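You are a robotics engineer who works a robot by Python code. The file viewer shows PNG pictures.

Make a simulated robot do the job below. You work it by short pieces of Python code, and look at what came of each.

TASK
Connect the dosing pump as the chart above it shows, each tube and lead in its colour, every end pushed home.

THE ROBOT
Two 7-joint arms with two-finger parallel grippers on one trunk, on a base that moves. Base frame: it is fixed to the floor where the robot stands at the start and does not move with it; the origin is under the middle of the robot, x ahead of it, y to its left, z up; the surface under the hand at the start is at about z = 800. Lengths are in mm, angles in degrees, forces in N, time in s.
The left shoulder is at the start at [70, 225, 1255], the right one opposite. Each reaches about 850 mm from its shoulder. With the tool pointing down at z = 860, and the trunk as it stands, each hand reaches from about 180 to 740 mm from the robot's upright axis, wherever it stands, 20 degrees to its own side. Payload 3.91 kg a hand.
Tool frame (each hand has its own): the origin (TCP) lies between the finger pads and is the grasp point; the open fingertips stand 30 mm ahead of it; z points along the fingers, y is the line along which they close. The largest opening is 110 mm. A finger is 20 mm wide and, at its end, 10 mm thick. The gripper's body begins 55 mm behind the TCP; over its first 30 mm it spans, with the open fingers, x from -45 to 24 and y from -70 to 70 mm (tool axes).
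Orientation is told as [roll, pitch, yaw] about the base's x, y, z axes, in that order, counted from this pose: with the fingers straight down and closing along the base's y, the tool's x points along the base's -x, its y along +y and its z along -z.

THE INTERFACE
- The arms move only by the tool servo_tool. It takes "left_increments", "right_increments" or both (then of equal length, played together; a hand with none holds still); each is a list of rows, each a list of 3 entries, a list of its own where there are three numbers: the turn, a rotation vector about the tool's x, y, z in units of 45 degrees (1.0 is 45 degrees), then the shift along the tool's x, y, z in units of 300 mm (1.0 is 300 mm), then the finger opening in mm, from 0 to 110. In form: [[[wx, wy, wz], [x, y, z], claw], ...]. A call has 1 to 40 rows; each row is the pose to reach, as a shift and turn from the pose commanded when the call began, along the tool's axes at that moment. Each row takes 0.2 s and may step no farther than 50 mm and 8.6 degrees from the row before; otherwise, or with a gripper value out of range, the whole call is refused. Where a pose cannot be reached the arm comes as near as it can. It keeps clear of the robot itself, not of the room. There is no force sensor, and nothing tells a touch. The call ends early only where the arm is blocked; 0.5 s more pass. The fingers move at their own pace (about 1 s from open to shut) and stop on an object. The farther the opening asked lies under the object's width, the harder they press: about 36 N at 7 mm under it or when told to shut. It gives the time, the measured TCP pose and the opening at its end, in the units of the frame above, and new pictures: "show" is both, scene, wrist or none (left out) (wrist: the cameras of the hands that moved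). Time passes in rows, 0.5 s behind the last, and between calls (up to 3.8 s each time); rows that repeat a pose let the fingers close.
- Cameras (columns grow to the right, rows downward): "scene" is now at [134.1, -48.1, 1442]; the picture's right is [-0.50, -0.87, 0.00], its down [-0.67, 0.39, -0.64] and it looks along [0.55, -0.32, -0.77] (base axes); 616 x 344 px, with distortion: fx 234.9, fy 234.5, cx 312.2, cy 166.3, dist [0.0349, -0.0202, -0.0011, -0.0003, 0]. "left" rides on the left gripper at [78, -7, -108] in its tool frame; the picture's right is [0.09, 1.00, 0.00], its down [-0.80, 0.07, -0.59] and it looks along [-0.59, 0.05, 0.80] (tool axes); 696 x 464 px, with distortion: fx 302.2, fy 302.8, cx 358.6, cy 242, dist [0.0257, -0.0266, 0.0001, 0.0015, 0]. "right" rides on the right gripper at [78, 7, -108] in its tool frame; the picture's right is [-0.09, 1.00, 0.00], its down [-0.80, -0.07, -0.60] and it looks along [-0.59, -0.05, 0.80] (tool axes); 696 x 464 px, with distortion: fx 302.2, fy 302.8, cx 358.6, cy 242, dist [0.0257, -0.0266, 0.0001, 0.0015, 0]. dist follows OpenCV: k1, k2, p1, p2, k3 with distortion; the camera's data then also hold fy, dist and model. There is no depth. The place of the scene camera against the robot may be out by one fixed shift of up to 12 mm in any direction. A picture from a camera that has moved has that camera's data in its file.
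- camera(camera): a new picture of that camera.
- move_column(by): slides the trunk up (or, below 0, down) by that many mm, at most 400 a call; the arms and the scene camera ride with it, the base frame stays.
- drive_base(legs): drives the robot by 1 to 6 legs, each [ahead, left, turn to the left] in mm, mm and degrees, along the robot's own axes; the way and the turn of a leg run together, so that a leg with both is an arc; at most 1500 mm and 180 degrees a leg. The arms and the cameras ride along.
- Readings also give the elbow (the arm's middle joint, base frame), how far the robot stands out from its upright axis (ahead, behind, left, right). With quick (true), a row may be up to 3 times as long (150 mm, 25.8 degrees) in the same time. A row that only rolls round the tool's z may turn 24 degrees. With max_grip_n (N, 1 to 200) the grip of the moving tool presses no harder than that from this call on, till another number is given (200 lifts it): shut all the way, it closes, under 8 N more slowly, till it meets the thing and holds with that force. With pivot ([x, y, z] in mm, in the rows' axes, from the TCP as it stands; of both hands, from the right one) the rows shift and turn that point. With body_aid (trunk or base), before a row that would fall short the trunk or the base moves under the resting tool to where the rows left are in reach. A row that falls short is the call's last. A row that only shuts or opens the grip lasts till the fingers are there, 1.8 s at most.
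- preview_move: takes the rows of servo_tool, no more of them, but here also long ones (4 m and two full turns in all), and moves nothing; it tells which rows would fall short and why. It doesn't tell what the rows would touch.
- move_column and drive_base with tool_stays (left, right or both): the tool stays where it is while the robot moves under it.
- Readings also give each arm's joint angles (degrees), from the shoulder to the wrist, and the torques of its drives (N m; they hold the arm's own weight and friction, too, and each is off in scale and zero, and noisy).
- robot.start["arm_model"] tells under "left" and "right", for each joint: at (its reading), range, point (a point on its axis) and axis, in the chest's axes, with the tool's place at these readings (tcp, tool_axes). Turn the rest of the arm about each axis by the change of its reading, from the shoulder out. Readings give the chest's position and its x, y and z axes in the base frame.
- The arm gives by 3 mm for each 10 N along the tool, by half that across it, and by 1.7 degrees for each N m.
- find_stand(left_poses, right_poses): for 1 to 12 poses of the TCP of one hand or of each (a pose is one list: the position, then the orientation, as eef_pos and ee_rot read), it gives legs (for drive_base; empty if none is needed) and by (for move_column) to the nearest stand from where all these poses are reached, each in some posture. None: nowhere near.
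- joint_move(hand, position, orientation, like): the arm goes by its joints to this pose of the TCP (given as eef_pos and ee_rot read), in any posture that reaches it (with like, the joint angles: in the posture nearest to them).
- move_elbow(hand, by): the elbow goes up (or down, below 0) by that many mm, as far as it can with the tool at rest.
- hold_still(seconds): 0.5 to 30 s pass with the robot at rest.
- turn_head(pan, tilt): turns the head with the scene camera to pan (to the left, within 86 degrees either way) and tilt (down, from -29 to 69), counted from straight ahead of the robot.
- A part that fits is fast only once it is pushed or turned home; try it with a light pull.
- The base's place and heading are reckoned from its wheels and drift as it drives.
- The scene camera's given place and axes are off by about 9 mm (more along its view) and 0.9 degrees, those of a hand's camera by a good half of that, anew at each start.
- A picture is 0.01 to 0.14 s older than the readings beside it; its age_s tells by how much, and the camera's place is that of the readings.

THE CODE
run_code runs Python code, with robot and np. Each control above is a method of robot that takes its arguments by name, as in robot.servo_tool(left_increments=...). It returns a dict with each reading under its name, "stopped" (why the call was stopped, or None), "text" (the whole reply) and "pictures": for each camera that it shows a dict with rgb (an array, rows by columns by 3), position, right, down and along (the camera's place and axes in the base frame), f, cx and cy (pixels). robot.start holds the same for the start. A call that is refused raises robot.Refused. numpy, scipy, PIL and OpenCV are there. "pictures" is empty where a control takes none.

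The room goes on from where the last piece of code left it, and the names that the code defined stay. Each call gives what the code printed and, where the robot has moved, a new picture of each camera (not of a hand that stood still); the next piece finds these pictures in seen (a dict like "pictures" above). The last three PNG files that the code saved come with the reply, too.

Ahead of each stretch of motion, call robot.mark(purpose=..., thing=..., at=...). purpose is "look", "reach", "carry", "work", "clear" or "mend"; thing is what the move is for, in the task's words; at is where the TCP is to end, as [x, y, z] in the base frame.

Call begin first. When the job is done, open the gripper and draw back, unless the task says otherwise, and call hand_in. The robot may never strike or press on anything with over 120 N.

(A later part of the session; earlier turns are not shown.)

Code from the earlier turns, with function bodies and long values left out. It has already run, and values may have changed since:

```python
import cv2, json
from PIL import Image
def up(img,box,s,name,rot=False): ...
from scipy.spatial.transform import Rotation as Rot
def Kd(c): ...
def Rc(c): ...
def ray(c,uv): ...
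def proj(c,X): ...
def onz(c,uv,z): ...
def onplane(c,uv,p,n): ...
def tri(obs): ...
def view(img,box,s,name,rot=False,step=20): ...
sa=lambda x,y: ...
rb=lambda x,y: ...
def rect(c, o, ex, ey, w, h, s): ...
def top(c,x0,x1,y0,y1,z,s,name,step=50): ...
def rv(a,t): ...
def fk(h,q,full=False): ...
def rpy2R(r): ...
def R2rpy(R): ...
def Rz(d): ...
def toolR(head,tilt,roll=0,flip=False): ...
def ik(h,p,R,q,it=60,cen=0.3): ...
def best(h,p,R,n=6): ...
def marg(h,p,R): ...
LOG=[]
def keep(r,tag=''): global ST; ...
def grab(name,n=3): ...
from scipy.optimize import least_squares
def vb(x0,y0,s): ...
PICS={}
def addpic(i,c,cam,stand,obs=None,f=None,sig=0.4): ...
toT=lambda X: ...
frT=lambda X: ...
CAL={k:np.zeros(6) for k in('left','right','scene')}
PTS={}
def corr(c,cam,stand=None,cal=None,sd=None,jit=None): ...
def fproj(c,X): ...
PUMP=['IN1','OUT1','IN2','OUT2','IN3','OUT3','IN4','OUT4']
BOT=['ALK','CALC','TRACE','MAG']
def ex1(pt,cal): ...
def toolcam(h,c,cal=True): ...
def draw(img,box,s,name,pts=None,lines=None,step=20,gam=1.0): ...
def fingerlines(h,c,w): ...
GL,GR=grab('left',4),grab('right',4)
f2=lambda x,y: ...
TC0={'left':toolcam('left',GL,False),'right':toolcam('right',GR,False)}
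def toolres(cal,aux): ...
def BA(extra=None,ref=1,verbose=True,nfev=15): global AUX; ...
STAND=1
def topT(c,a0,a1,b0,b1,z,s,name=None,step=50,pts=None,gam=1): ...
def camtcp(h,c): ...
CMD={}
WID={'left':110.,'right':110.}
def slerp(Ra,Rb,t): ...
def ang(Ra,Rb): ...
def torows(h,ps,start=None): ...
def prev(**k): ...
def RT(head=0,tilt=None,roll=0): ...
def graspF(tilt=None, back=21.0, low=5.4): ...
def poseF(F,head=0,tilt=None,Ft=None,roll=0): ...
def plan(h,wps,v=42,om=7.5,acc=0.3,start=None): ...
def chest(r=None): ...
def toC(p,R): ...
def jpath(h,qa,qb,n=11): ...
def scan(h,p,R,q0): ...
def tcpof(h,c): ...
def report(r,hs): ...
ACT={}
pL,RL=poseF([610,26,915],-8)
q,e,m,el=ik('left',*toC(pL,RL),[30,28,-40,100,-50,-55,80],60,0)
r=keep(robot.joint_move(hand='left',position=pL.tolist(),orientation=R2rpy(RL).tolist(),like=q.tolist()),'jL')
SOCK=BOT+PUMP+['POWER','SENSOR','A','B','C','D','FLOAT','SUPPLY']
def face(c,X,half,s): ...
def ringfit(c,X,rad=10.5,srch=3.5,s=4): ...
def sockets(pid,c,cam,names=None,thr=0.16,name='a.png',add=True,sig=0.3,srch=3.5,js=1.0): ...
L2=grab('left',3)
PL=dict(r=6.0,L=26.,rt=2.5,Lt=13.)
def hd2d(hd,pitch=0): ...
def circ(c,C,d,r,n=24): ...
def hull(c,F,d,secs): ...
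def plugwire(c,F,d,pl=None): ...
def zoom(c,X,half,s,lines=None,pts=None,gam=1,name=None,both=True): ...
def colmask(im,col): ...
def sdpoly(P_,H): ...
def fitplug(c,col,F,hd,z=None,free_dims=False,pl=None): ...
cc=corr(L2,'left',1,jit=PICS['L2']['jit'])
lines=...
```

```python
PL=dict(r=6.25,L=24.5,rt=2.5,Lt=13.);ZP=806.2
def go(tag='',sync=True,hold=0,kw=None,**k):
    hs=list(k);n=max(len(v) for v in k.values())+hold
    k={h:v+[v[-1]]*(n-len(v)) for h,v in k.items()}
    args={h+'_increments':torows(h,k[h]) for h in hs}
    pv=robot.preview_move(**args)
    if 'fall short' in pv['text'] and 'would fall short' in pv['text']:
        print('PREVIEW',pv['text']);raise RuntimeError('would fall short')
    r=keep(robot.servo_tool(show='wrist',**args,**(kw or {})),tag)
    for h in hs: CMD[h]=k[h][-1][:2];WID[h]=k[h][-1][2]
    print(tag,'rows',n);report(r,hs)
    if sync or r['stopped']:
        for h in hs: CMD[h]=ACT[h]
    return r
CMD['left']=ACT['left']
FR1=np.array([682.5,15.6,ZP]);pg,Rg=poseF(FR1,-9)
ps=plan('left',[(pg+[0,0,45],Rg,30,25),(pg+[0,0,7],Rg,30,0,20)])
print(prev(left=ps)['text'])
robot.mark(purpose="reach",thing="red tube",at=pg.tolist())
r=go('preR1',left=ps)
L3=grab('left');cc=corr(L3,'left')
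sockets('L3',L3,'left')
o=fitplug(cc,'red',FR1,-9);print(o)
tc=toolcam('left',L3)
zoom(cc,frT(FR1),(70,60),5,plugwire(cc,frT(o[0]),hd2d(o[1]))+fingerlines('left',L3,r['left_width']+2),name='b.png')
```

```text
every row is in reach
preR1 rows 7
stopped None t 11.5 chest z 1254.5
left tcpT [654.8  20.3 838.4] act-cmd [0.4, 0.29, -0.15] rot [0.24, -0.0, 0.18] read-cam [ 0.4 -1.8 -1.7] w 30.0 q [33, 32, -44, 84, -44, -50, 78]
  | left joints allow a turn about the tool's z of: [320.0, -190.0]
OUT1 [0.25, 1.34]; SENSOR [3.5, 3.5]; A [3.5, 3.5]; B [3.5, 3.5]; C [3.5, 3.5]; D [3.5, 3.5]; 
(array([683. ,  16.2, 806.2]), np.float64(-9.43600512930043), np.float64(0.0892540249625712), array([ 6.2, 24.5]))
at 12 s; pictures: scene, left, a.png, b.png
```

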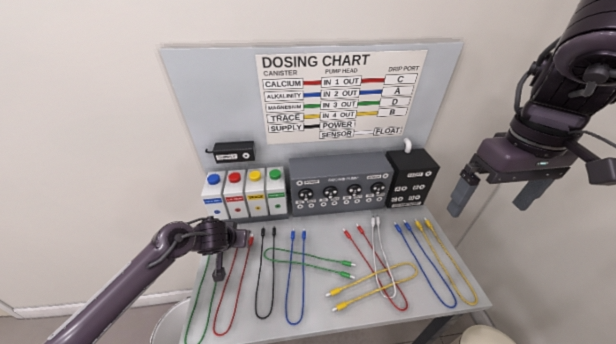

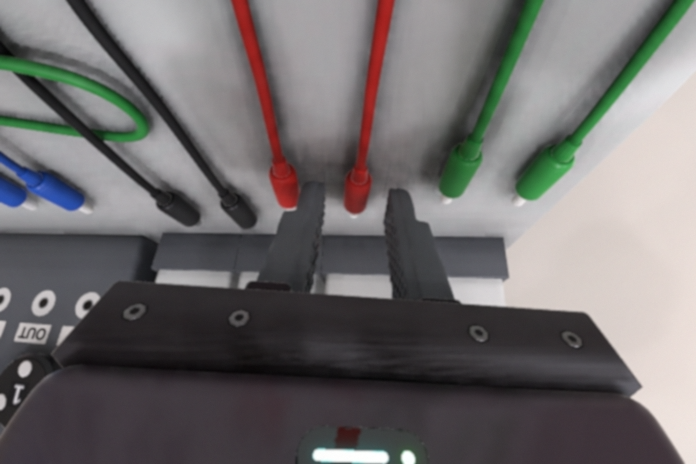

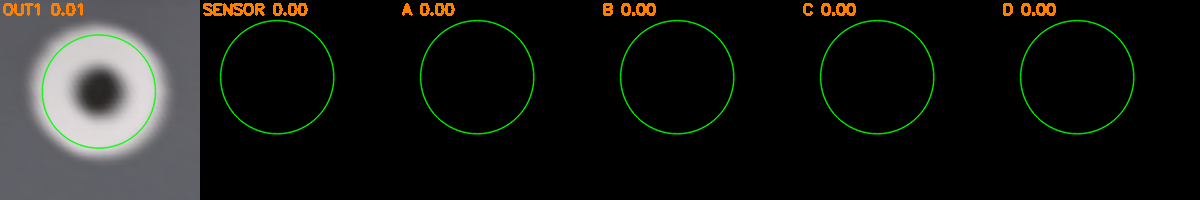

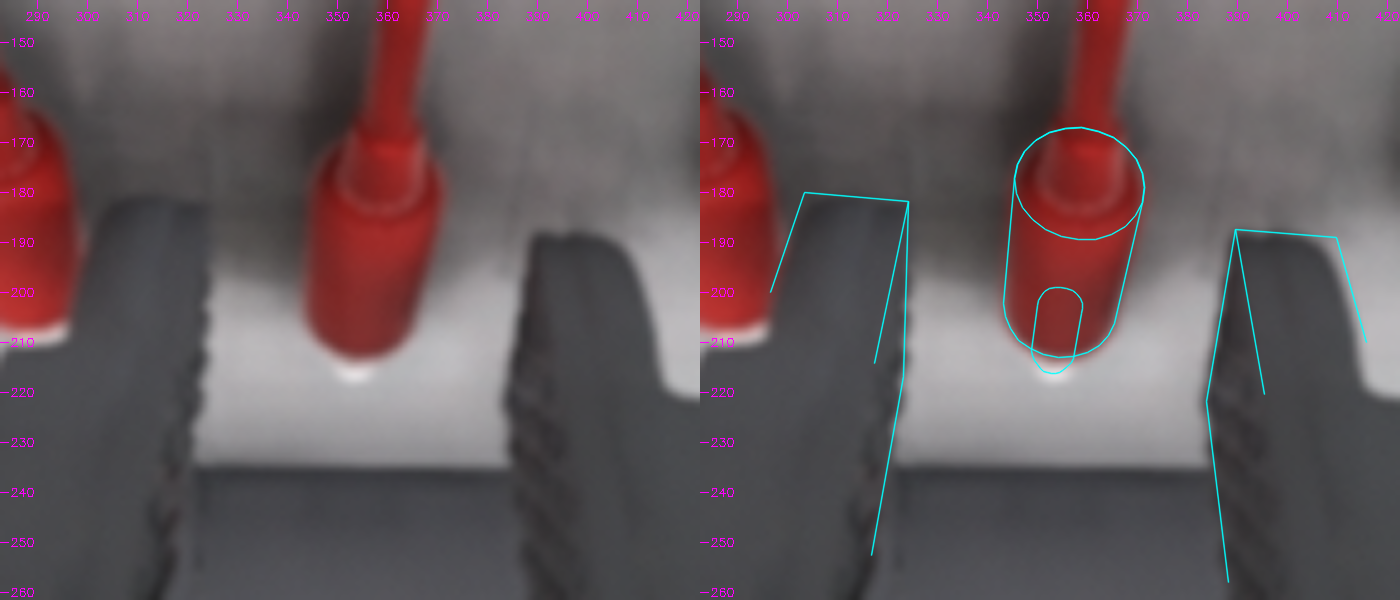

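```python
for k in ['SENSOR','A','B','C','D']: PICS['L3']['obs'].pop(k)
def sockets(pid,c,cam,names=None,thr=0.12,name='a.png',add=True,sig=0.3,srch=3.5,js=1.0):
    cc=corr(c,cam,STAND);tiles=[];obs={}
    for k in names or SOCK:
        uv=fproj(cc,PTS[k])[0];H,W=c['rgb'].shape[:2];v=PTS[k]-cc['position']
        if not(8<uv[0]<W-8 and 8<uv[1]<H-8) or v@cc['along']<0.55*np.linalg.norm(v): continue
        if cam!='scene' and uv[1]>(320 if 60<uv[0]<640 else 400): continue
        X,q,im,ce=ringfit(cc,PTS[k],srch=srch,rad=11.5);n=im.shape[0]//2;ok=q<thr and im[n-40:n+40,n-40:n+40].reshape(-1,3).std(0).max()>18
        if q<0.4 and im.std()>8:
            t=cv2.resize(im,(160,160),interpolation=cv2.INTER_CUBIC);sc=160/im.shape[0]*4
            cv2.circle(t,tuple(int(round(v*sc*16)) for v in ce),int(9.5*sc*16),(0,255,0) if ok else (255,0,255),1,cv2.LINE_AA,4);cv2.putText(t,'%s %.2f'%(k,q),(2,14),0,.5,(255,128,0),2);tiles.append(t)
        if ok: obs[k]=fproj(cc,X)[0];print(k,np.round(toT(X-PTS[k])[1:],2).tolist(),end='; ')
    print()
    if tiles and name:
        while len(tiles)%8 and len(tiles)>8: tiles.append(tiles[0]*0)
        Image.fromarray(np.vstack([np.hstack(tiles[i:i+8]) for i in range(0,len(tiles),8)])).save(name)
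    if add: addpic(pid,c,cam,STAND,obs,sig=sig);PICS[pid]['js']=js
    return obs
FR1=np.array([683.2,16.2,ZP]);pg,Rg=poseF(FR1,-9.3);pg=pg+[0,0,-0.3]
ps=plan('left',[(pg,Rg,30,0,10)]);ps+=[(pg,Rg,30),(pg,Rg,2)]
r=go('graspR1',left=ps,hold=1)
L4=grab('left');cc=corr(L4,'left')
sockets('L4',L4,'left')
o=fitplug(cc,'red',FR1,-9,free_dims=True);print(o)
zoom(cc,frT(FR1),(45,45),8,plugwire(cc,frT(o[0]),hd2d(o[1]))+fingerlines('left',L4,r['left_width']+2),name='b.png')
```

```text
graspR1 rows 5
stopped None t 13.2 chest z 1254.5
left tcpT [655.5  19.3 832.6] act-cmd [0.33, -1.5, 1.32] rot [-0.06, 0.23, -0.01] read-cam [-0.1 -0.8 -1.9] w 11.3 q [33, 32, -44, 83, -43, -48, 77]
  | left joints allow a turn about the tool's z of: [310.0, -180.0]
OUT1 [0.45, 1.95]; 
(array([685.5,  14.5, 806.2]), np.float64(-9.632699621836743), np.float64(0.09121389658522115), array([ 6.4, 25.1]))
at 13 s; pictures: scene, left, a.png, b.png
```

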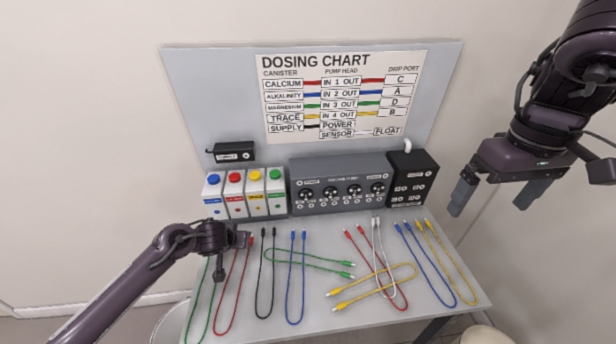

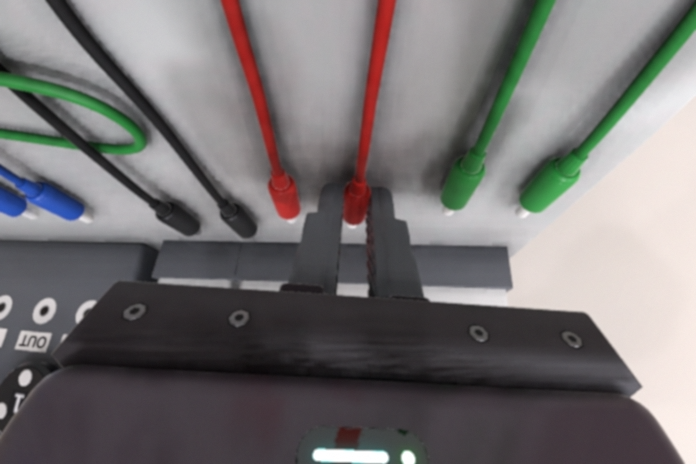

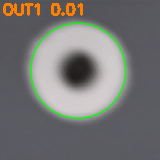

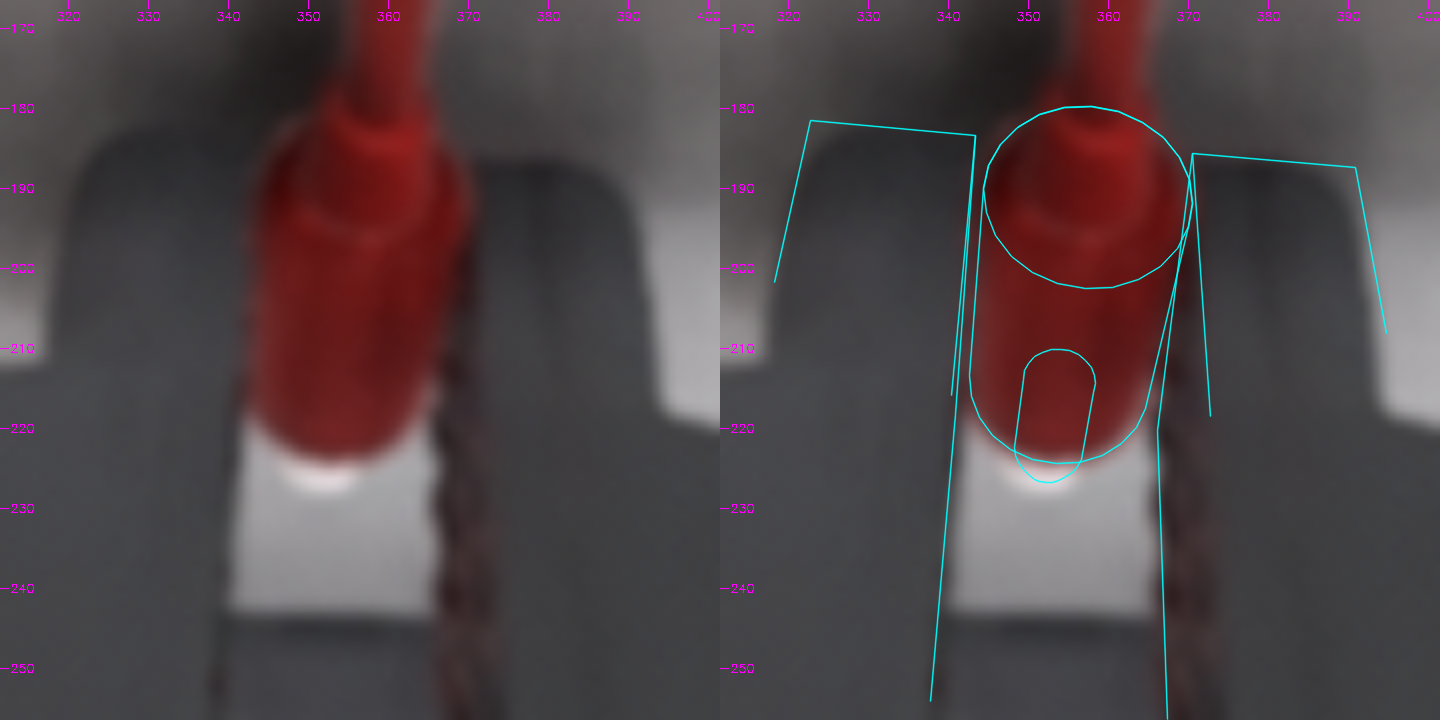

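```python
PL=dict(r=6.25,L=25.,rt=2.6,Lt=14.)
def fitplug(c,col,F,hd,z=None,free_dims=False,pl=None):
    """plug lying on the table: fit a,b,heading to the colour silhouette"""
    pl=dict(pl or PL);F=np.array(F,float);z=F[2] if z is None else z
    M=colmask(c['rgb'],col);x=np.array([F[0],F[1],hd,pl['r'],pl['L']])
    G=c['rgb'].astype('f4').mean(2)
    for it in range(3):
        d=hd2d(x[2]);Fw=frT([x[0],x[1],z]);H=hull(c,Fw,d,[(2,9.5),(-30,9.5)])
        x0,y0=np.maximum(0,np.floor(H.min(0))).astype(int);x1,y1=np.minimum(np.ceil(H.max(0)).astype(int)+1,M.shape[::-1])
        I,J=np.meshgrid(np.arange(x0,x1),np.arange(y0,y1));Q=np.stack([I.ravel(),J.ravel()],1).astype(float);m=M[y0:y1,x0:x1].ravel()
        k=sdpoly(Q,H)<1;Q=Q[k];m=m[k];hi=np.percentile(m,80);lo=np.percentile(m,8);m=np.clip((m-lo)/(hi-lo)*1.3,0,1)
        def res(y):
            d=hd2d(y[2]);Fw=frT([y[0],y[1],z]);r_,L=(y[3],y[4]) if free_dims else (pl['r'],pl['L'])
            sd=np.minimum.reduce([sdpoly(Q,hull(c,Fw,d,s)) for s in([(0,r_),(-L,r_)],[(-L,4.1),(-L-8,3.0)],[(-L-8,2),(-L-40,2)])])
            return np.r_[1/(1+np.exp(np.clip((sd-0.15)/0.6,-30,30)))-m,(y[3:]-[pl['r'],pl['L']])*0.02]
        o=least_squares(res,x,jac=lambda y:np.stack([(res(y+e)-res(y-e))/0.2 for e in np.eye(5)*0.1],1),max_nfev=12);x=o.x
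    return np.array([x[0],x[1],z]),round(float(x[2]),1),round(float(np.sqrt(2*o.cost/len(m))),3),x[3:]
for nm,c in(('L2',L2),('L3',L3),('L4',L4)):
    cc=corr(c,'left');print(nm,toT(cc['position']))
    for col,F,hd in(('red',[684,15,806.2],-8),('red',[677,-20,806.2],-8),('green',[666,64,806.2],-2),('green',[667,100,806.2],-2),('blue',[681,-152,806.2],-4)):
        print('   ',col,fitplug(cc,col,F,hd)[:3])
cc=corr(L4,'left');o=fitplug(cc,'green',[666,64,806.2],-2);o2=fitplug(cc,'green',[667,100,806.2],-2)
zoom(cc,frT([655,85,806]),(80,45),9,plugwire(cc,frT(o[0]),hd2d(o[1]))+plugwire(cc,frT(o2[0]),hd2d(o2[1])),name='b.png',both=False)
```

```text
L2 [463.   42.4 991.1]
    red (array([683.6,  16. , 806.2]), -8.9, 0.055)
    red (array([678. , -19.9, 806.2]), -9.1, 0.053)
    green (array([666.4,  64.7, 806.2]), -2.6, 0.065)
    green (array([668.4, 100.9, 806.2]), -2.8, 0.065)
    blue (array([ 683. , -153.9,  806.2]), -5.8, 0.068)
L3 [536.1  33.3 887.7]
    red (array([683.3,  16.2, 806.2]), -9.4, 0.081)
    red (array([678.4, -20.4, 806.2]), -10.1, 0.078)
    green (array([666.9,  65.3, 806.2]), -3.1, 0.081)
    green (array([669.3, 102.1, 806.2]), -2.8, 0.101)
    blue (array([ 684.2, -155.8,  806.2]), -3.4, 0.191)
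L4 [537.   33.5 882.3]
    red (array([685.5,  14.6, 806.2]), -9.6, 0.099)
    red (array([680.2, -21.2, 806.2]), -9.1, 0.07)
    green (array([668.4,  64.8, 806.2]), -3.2, 0.088)
    green (array([670.8, 102. , 806.2]), -2.7, 0.1)
    blue (array([ 686.1, -158.2,  806.2]), -2.7, 0.223)
at 13 s; pictures: b.png
```

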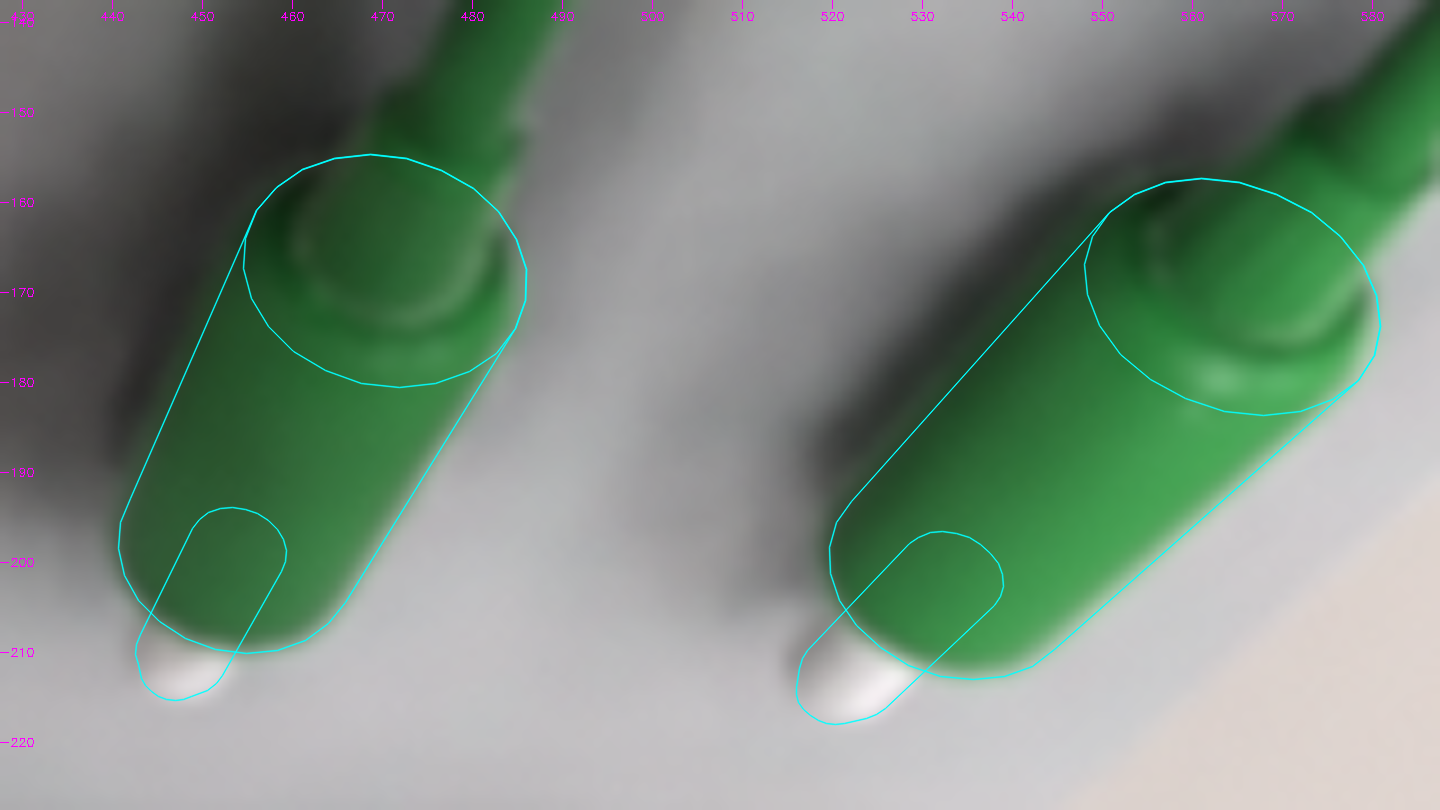

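```python
PL=dict(r=6.1,L=25.,rt=2.8,Lt=14.)
HELD={}
def held_from_table(h,c,col,F,hd,dz=0):
    cc=corr(c,h);o=fitplug(cc,col,[F[0],F[1],ZP+dz],hd);p,R=camtcp(h,c)
    Ft=(frT(o[0])-p)@R;dt=hd2d(o[1])@R;print('held',o[:3],'Ft',Ft,'dt',np.round(dt,3).tolist());return Ft,dt
def heldwire(h,c,Ft=None,dt=None):
    Ft,dt=HELD[h] if Ft is None else (Ft,dt)
    tc=toolcam(h,c);return plugwire(tc,Ft,dt)
def inpose(h,S,gap,roll=0,tilt=None):
    """tool pose with the held plug's axis along the socket's, its tip `gap` before the face"""
    Ft,dt=HELD[h];tl=np.degrees(np.arctan2(dt[2],-dt[0])) if tilt is None else tilt
    R=RT(0,tl,roll);return np.array(S)-frT([gap+PL['Lt'],0,0])-R@Ft,R
HELD['left']=held_from_table('left',L4,'red',[684,15],-9,1.4)
print(graspF())
p1,R1_=inpose('left',PTS['CALC'],6);print(toT(p1),R2rpy(R1_))
p0=CMD['left'][0]
ps=plan('left',[(p0+[0,0,35],CMD['left'][1],2,20,25),(p1+frT([-12,0,0]),R1_,2,10,25),(p1,R1_,2,0,10)])
robot.mark(purpose="carry",thing="red tube",at=p1.tolist())
r=go('carryR1',left=ps)
def look(h,pid,S,half=(45,45),s=8,gam=0.8):
    c=grab(h);cc=corr(c,h,STAND);obs=sockets(pid,c,h)
    zoom(cc,PTS[S],half,s,heldwire(h,c)+[circ(cc,PTS[S],frT([1,0,0]),9.5),circ(cc,PTS[S],frT([1,0,0]),3.2)],name='b.png',gam=gam)
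    return c
L5=look('left','L5','CALC')
```

```text
held (array([683.1,  14.9, 807.6]), -9.6, 0.096) Ft [-10.6   0.1  35.9] dt [-0.85, -0.005, 0.527]
[-10.7   0.   36.5]
[695.   18.8 894.2] [ -0.  -31.8  -9.7]
carryR1 rows 6
stopped None t 14.9 chest z 1255.3
left tcpT [693.9  19.8 894. ] act-cmd [-1.14, 1.01, -0.17] rot [0.07, -0.42, -0.23] read-cam [-0.5 -1.8 -1.7] w 11.3 q [40, 26, -38, 79, -52, -58, 86]
  | left joints allow a turn about the tool's z of: [330.0, -190.0]
ALK [1.05, 1.74]; TRACE [0.79, 1.81]; MAG [0.87, 1.89]; IN1 [0.88, 1.95];
at 15 s; pictures: scene, left, a.png, b.png
```

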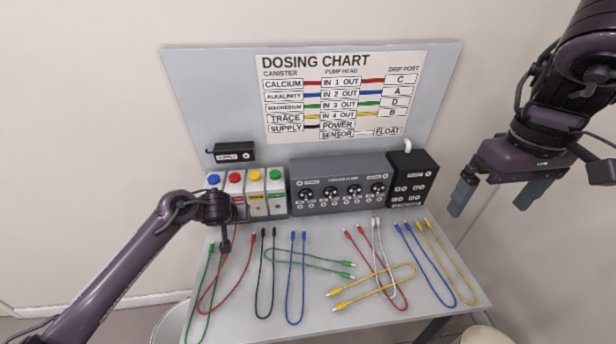

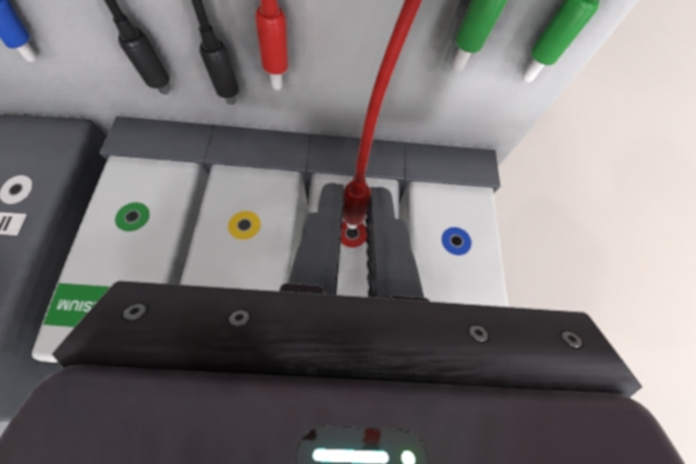

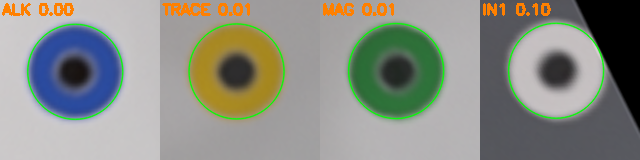

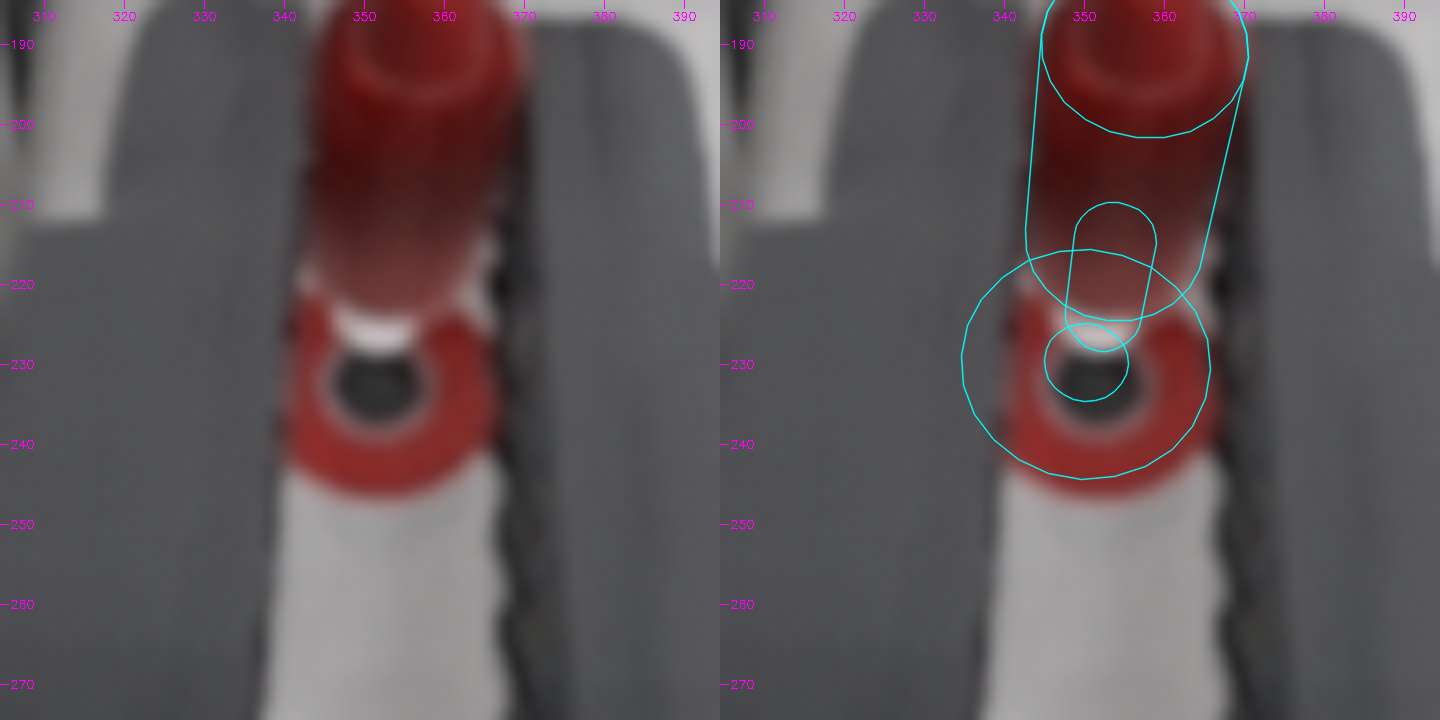

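```python
for i in('L2','L3','L4','L5'): PICS[i]['js']=1.5
PICS['L5']['obs'].pop('IN1');PICS['L5']['obs']['CALC']=np.array([351.7,232.6])
BA(ex1,nfev=8)
def pnp(pid):
    d=PICS[pid];ks=list(d['obs']);X=np.array([PTS[k] for k in ks]);U=np.array([d['obs'][k] for k in ks]);h=d['cam']
    pr=BIAS.get(h,np.zeros(6))
    def res(j): return np.r_[((fproj(corr(d['c'],h,d['stand'],jit=j),X)-U)/0.3).ravel(),(j-pr)/[1,1,1,.15,.15,.15]]
    o=least_squares(res,pr,loss='soft_l1',f_scale=2);d['jit']=o.x
    print('pnp',pid,'shift',np.round(toT(o.x[:3]),2).tolist(),'rot',np.round(toT(o.x[3:]),2).tolist(),'res px',np.round(np.abs(o.fun[:-6]).max()*.3,2),len(ks))
    return corr(d['c'],h,d['stand'],jit=o.x)
BIAS={'left':PICS['L5']['jit'].copy()}
def truetool(h,cc):
    tc=corr(TC0[h],h);Rt=Rc(cc)@Rc(tc).T;return cc['position']-Rt@tc['position'],Rt
def tiperr(h,pid,S):
    cc=pnp(pid);p,R=truetool(h,cc);Ft,dt=HELD[h];F=p+R@Ft;d=R@dt;tip=F+d*PL['Lt']
    e=toT(PTS[S]-tip);dd=toT(d)
    print('socket-tip (a,b,z)',np.round(e,2).tolist(),'socket-F',np.round(toT(PTS[S]-F),2).tolist(),'yaw %.1f pitch %.1f'%(np.degrees(np.arctan2(dd[1],dd[0])),np.degrees(np.arcsin(dd[2]))))
    return e
HELD['left']=held_from_table('left',L4,'red',[684,15],-9,1.4)
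e=tiperr('left','L5','CALC')
```

```text
R1 rms 0.38 worst pY2 0.9 jit [-0.1, 0.3, 0.08, 0.09, -0.03, 0.02]
L1 rms 0.30 worst pK2 0.6 jit [-0.27, 0.11, -0.13, 0.05, 0.02, -0.01]
S1 rms 0.36 worst pY1 1.1 jit [0.37, 0.16, 0.15, -0.02, -0.07, 0.08]
S0 rms 0.16 worst POWER 0.3 jit [-0.41, -0.06, -0.04, 0.02, 0.07, -0.06]
R0 rms 0.44 worst pK2 1.0 jit [0.55, -0.03, 0.6, -0.04, -0.1, 0.02]
L0 rms 0.39 worst pG2 0.8 jit [-0.09, 0.13, 0.06, -0.03, -0.0, -0.02]
L2 rms 0.10 worst CALC 0.1 jit [0.09, -0.61, -0.78, 0.04, 0.04, -0.02]
L3 rms 0.71 worst OUT1 0.7 jit [-0.06, -0.04, -0.73, 0.1, 0.15, -0.01]
L4 rms 1.17 worst OUT1 1.2 jit [-0.12, -0.13, -1.2, 0.15, 0.22, -0.02]
L5 rms 0.31 worst ALK 0.4 jit [-0.19, -0.38, -0.9, -0.01, 0.23, -0.07]
{'left': [1.48, 0.61, 4.18, -0.07, 0.14, -0.26], 'right': [-6.76, -3.07, -1.09, -0.02, 0.25, 0.17], 'scene': [-0.37, -0.99, -0.72, 0.19, -0.31, -0.71]} {0: array([ 1.6,  1.5, -0.3]), 1: array([0., 0., 0.])} aux [23.88, -64.46, 25.08, 45.7, 1.01, -0.02, 9.56]
tool res [-0.   0.5  0.   0.3  0.3  0.1  0.1 -0.5  0.   0.   0.8  0.7  0.6  0.1 -0.5  0.4 -0.   0.1  0.1  0.4 -0.2  0.1 -0.1 -0.6 -0.4 -0.3  0.2 -1.5  0.1  0.5  0.3
  0.1 -0.  -0.9  0.7 -0.  -0.6]
held (array([683. ,  14.8, 807.6]), -9.6, 0.095) Ft [-10.6   0.1  35.9] dt [-0.85, -0.005, 0.527]
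pnp L5 shift [0.29, -0.43, -1.04] rot [-0.04, 0.23, -0.09] res px 0.11 4
socket-tip (a,b,z) [7.11, 0.13, 1.67] socket-F [21.11, -0.03, 1.72] yaw -0.6 pitch 0.2
at 15 s; pictures: none, as the robot has not moved
```

```python
def line(h,pts,w=None):
    p0,R=CMD[h];w=WID[h] if w is None else w
    return [(p0+frT(d),R,w) for d in pts]
def pushrows(e,over=3.,dz=0.):
    a0=e[0];b,z=e[1],e[2]+dz;end=a0+PL['Lt']+over
    A=[max(0,a0-5)*.5,max(0,a0-3),a0]+list(np.linspace(a0,end,6)[1:])
    return [[A[0],b*.7,z*.7]]+[[a,b,z] for a in A[1:]]
robot.mark(purpose="work",thing="red tube",at=(CMD['left'][0]+frT([e[0]+14,e[1],e[2]])).tolist())
r=go('pushR1',sync=False,left=line('left',pushrows(e,3,-0.2)),hold=1)
print(r['left_joint torques'],LOG[-2][1]['left_joint torques'])
L6=look('left','L6','CALC');e=tiperr('left','L6','CALC')
```

```text
pushR1 rows 9
stopped None t 17.0 chest z 1254.0
left tcpT [714.9  19.6 896.6] act-cmd [-3.1, -0.36, 1.14] rot [0.29, 0.43, 0.0] read-cam [ 0.2 -0.9 -3.3] w 11.3 q [44, 23, -39, 73, -51, -56, 84]
  | left joints allow a turn about the tool's z of: [330.0, -190.0]
[21.07, 1.18, 7.15, 7.37, 2.36, 0.57, -0.03] [17.03, 2.55, 5.83, 6.91, 0.98, 0.11, -0.04]
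ALK [0.33, 2.35]; TRACE [0.07, 1.98]; MAG [0.05, 1.77]; 
pnp L6 shift [0.54, 0.01, -1.59] rot [-0.15, 0.25, -0.01] res px 0.11 3
socket-tip (a,b,z) [-14.04, -0.27, -0.02] socket-F [-0.04, -0.4, -0.08] yaw -0.5 pitch -0.3
at 17 s; pictures: scene, left, a.png, b.png
```

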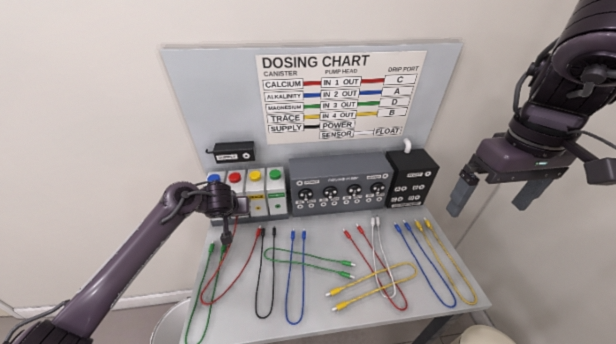

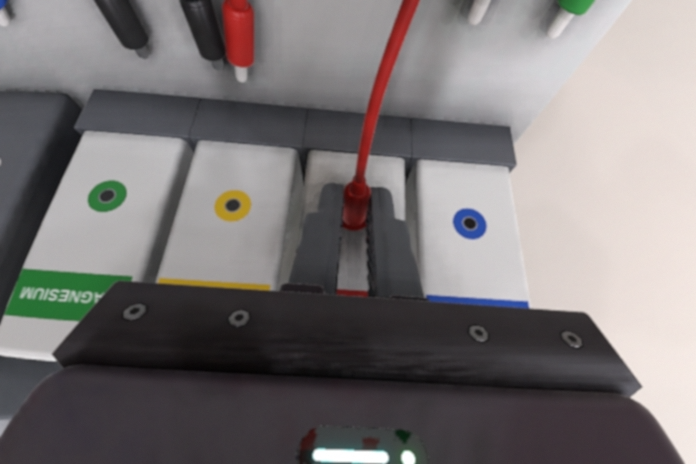

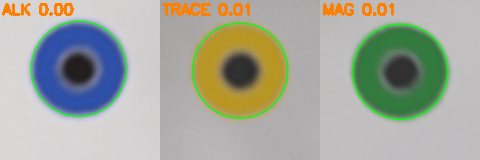

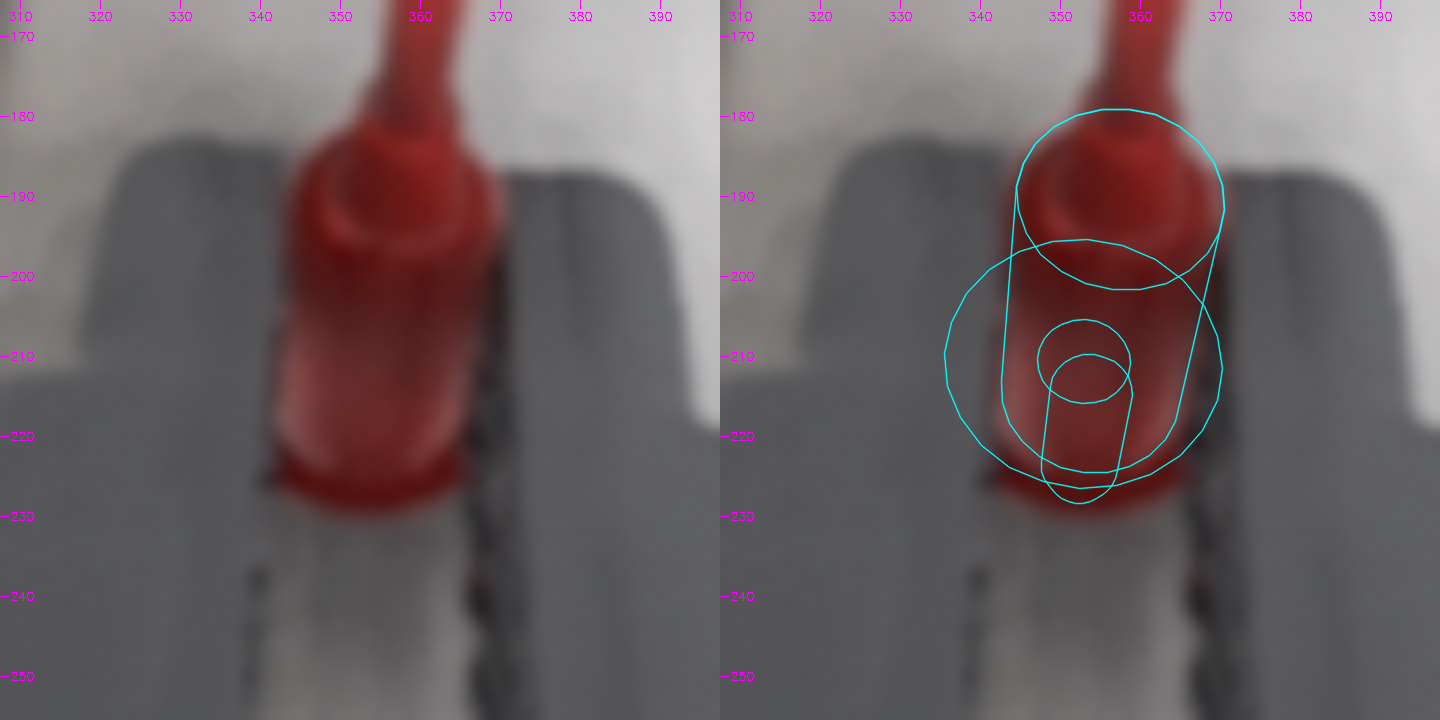

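```python
r=go('pullR1',sync=False,left=line('left',[[-2.5,0,0],[-4.6,0,0]]),hold=1)
print(r['left_joint torques'])
L7=look('left','L7','CALC');e=tiperr('left','L7','CALC')
cc=corr(L7,'left',1,jit=PICS['L7']['jit'])
topT(cc,660,740,-110,20,806,6,'c.png',step=10)
```

```text
pullR1 rows 3
stopped None t 18.0 chest z 1254.4
left tcpT [714.7  20.1 895.6] act-cmd [1.35, 0.16, 0.1] rot [0.06, 0.01, 0.05] read-cam [ 0.1 -1.4 -2.6] w 11.1 q [43, 24, -39, 74, -51, -56, 84]
  | left joints allow a turn about the tool's z of: [330.0, -190.0]
[17.69, 1.39, 5.21, 7.09, 0.75, 0.42, -0.09]
ALK [0.83, 1.52]; TRACE [0.59, 1.38]; MAG [0.55, 1.23]; 
pnp L7 shift [0.52, -0.44, -0.99] rot [-0.1, 0.22, -0.04] res px 0.07 3
socket-tip (a,b,z) [-14.08, -0.25, -0.05] socket-F [-0.08, -0.38, -0.01] yaw -0.5 pitch 0.2
at 18 s; pictures: scene, a.png, b.png, c.png
```

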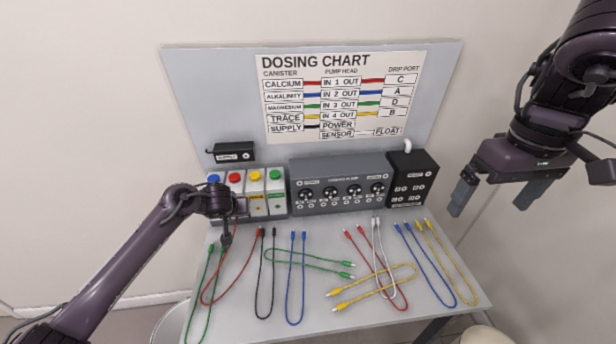

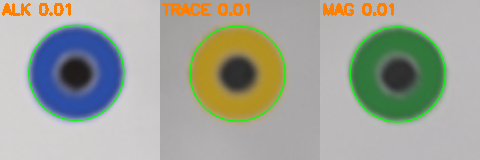

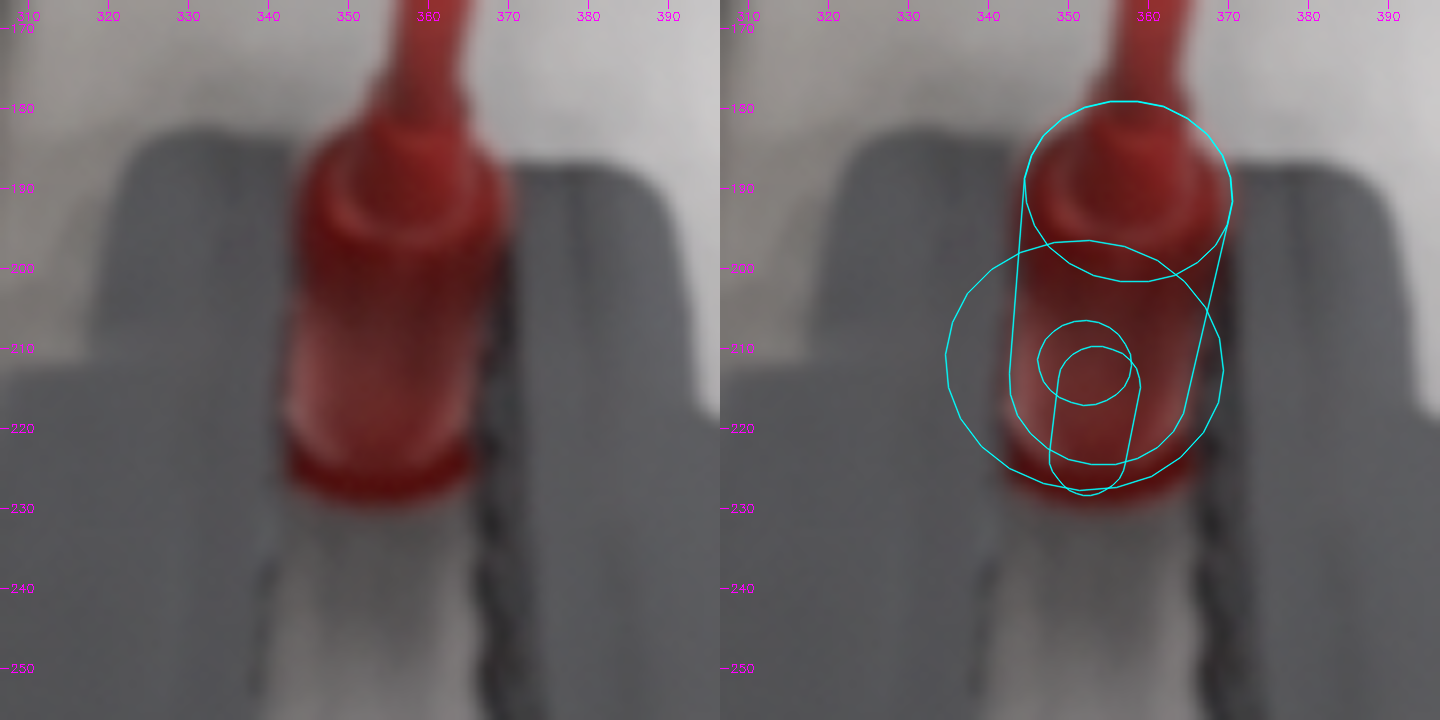

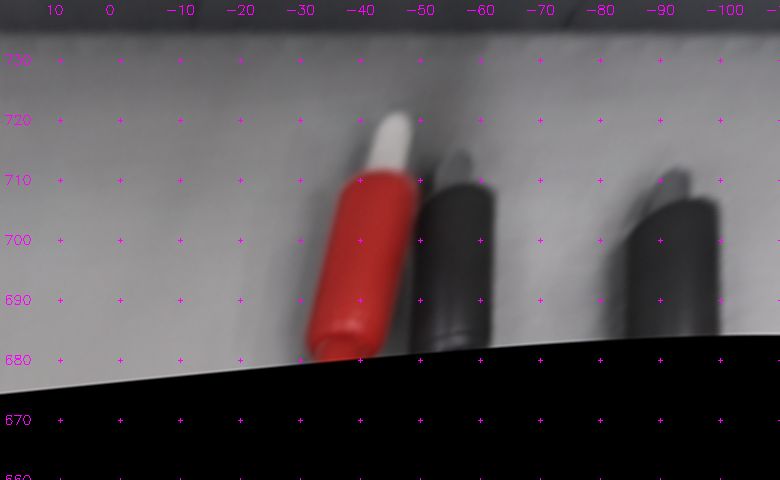

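```python
BIAS['left']=PICS['L7']['jit'].copy()
def nomF(h,F,hd,tilt=None,roll=0):
    """commanded pose that puts the true tool at the grasp pose (bias removed)"""
    p,R=poseF(F,hd,tilt,roll=roll);b=BIAS.get(h,np.zeros(6))
    return p-b[:3],R
def release(h,w=26):
    p,R=ACT[h];pc,Rc_=CMD[h]
    return [(p,Rc_,WID[h]),(p,Rc_,w)],(p,Rc_,w)
cc=corr(L7,'left',1,jit=PICS['L7']['jit'])
o=fitplug(cc,'red',[707,-43,ZP],-14);print(o)
FR2=o[0];hd=-14.
pre,st=release('left')
robot.mark(purpose="clear",thing="red tube",at=(st[0]+frT([-18,0,25])).tolist())
pg,Rg=nomF('left',FR2,hd);pb=pg-hd2d(hd)*21
r=go('relR1',sync=False,left=pre)
ps=plan('left',[(st[0]+frT([-18,0,25]),st[1],26,15,20),(pb+[0,0,75],Rg,16,25),(pb+[0,0,18],Rg,13,0,25)])
robot.mark(purpose="reach",thing="red tube",at=pg.tolist())
r=go('preR2',left=ps)
L8=grab('left');cc=corr(L8,'left',1,jit=BIAS['left'])
o=fitplug(cc,'red',FR2,hd);print(o)
topT(cc,610,740,-110,20,806,6,'c.png',step=10)
```

```text
(array([706.7, -42.8, 806.2]), -13.0, 0.067, array([ 6.1, 25. ]))
relR1 rows 2
stopped None t 19.0 chest z 1254.3
left tcpT [714.5  20.4 893.2] act-cmd [-0.2, 0.29, -2.35] rot [0.08, 0.08, 0.09] read-cam [-0.  -1.4  0.4] w 26.1 q [43, 24, -39, 74, -50, -56, 84]
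  | left joints allow a turn about the tool's z of: [330.0, -190.0]
preR2 rows 7
stopped None t 20.8 chest z 1254.6
left tcpT [656.2 -30.8 851.5] act-cmd [-2.06, -0.43, 1.02] rot [0.1, 0.03, 0.16] read-cam [-0.   0.3 -2.1] w 12.9 q [36, 27, -45, 83, -46, -51, 76]
  | left joints allow a turn about the tool's z of: [320.0, -170.0]
(array([708. , -44.1, 806.2]), -13.5, 0.099, array([ 6.1, 25. ]))
at 21 s; pictures: scene, left, c.png
```

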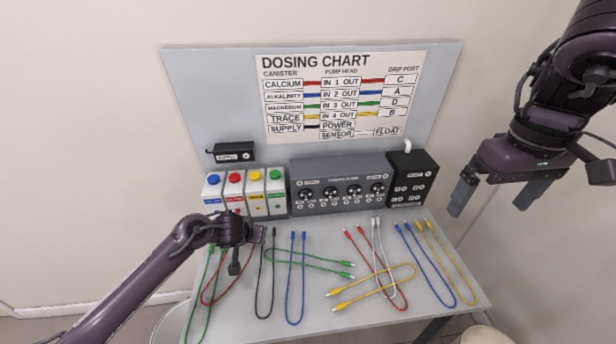

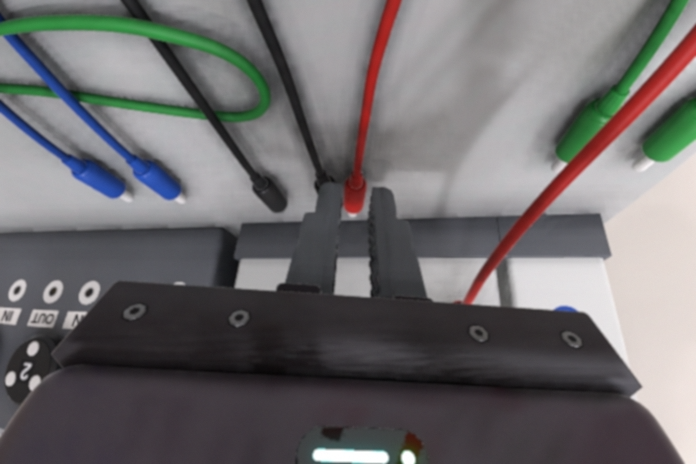

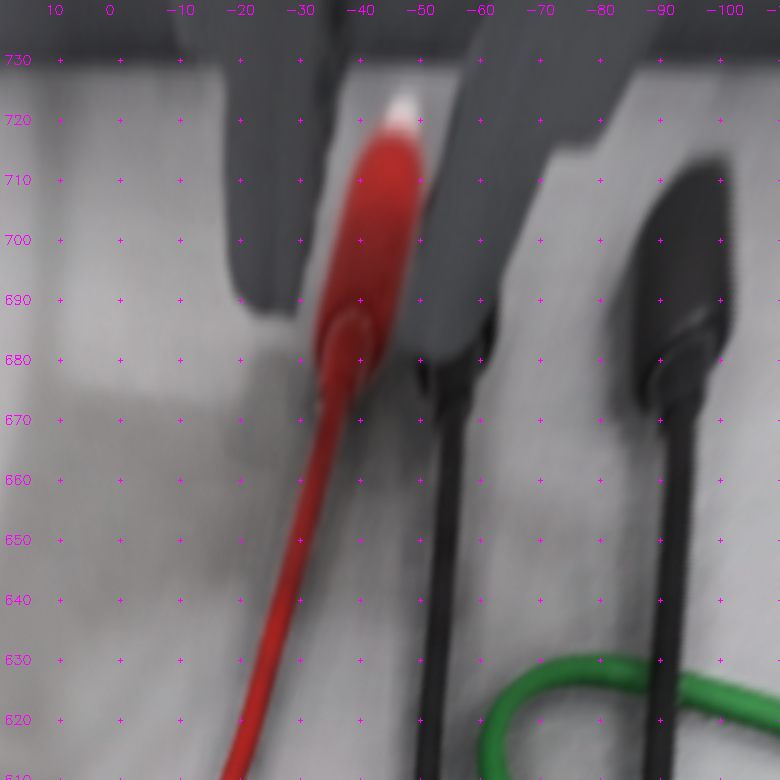

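```python
def look0(h,pid,name=None):
    c=grab(h);obs=sockets(pid,c,h,name=name,js=1.5)
    cc=pnp(pid) if len(obs) else corr(c,h,STAND,jit=BIAS.get(h))
    return c,cc
sockets('L8',L8,'left',js=1.5);cc=pnp('L8');pt,Rt=truetool('left',cc);print(toT(pt),toT(CMD['left'][0]))
o=fitplug(cc,'red',FR2,hd);print(o, fitplug(cc,'blue',[683,-154,ZP],-5))
CMD['left']=(pt,CMD['left'][1])
FR2=np.array([707,-43.2,ZP]);hd=-13.5
pg,Rg=poseF(FR2,hd);pb=pg-hd2d(hd)*26+frT([0,1.0,0])
ps=plan('left',[(pb+[0,0,10],Rg,13,4,15),(pb,Rg,13,0,8)]);ps+=[(pb,Rg,13),(pb,Rg,42)]
robot.mark(purpose="mend",thing="black lead lying against the red tube's plug",at=pb.tolist())
r=go('sweep',sync=False,left=ps)
L9,cc=look0('left','L9');print(toT(truetool('left',cc)[0]),toT(CMD['left'][0]))
o=fitplug(cc,'red',FR2,hd);print(o)
topT(cc,610,740,-110,20,806,6,'c.png',step=10)
```

```text
IN2 [-1.6, 2.24]; OUT2 [-1.8, 2.12]; IN3 [-1.95, 1.98]; 
pnp L8 shift [1.0, 0.23, -1.69] rot [-0.06, 0.26, 0.04] res px 0.1 3
[656.9 -30.5 849.3] [656.2 -30.8 851.5]
(array([707. , -42.8, 806.2]), -13.4, 0.089, array([ 6.1, 25. ])) (array([ 682.1, -153.5,  806.2]), -5.0, 0.09, array([ 6.1, 25. ]))
sweep rows 5
stopped None t 22.5 chest z 1254.5
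left tcpT [655.1 -29.1 833.2] act-cmd [0.97, 0.42, 1.69] rot [-0.47, 0.23, -0.37] read-cam [ 0.1 -1.3 -2.5] w 42.2 q [35, 27, -47, 81, -42, -49, 74]
  | left joints allow a turn about the tool's z of: [320.0, -170.0]
OUT2 [-0.66, 2.08]; IN3 [-0.88, 2.09]; 
pnp L9 shift [0.76, -0.3, -1.44] rot [-0.03, 0.25, 0.0] res px 0.05 2
[655.6 -29.4 831.3] [654.1 -29.5 831.5]
(array([708.2, -43.7, 806.2]), -14.2, 0.081, array([ 6.1, 25. ]))
at 23 s; pictures: scene, left, a.png, c.png
```

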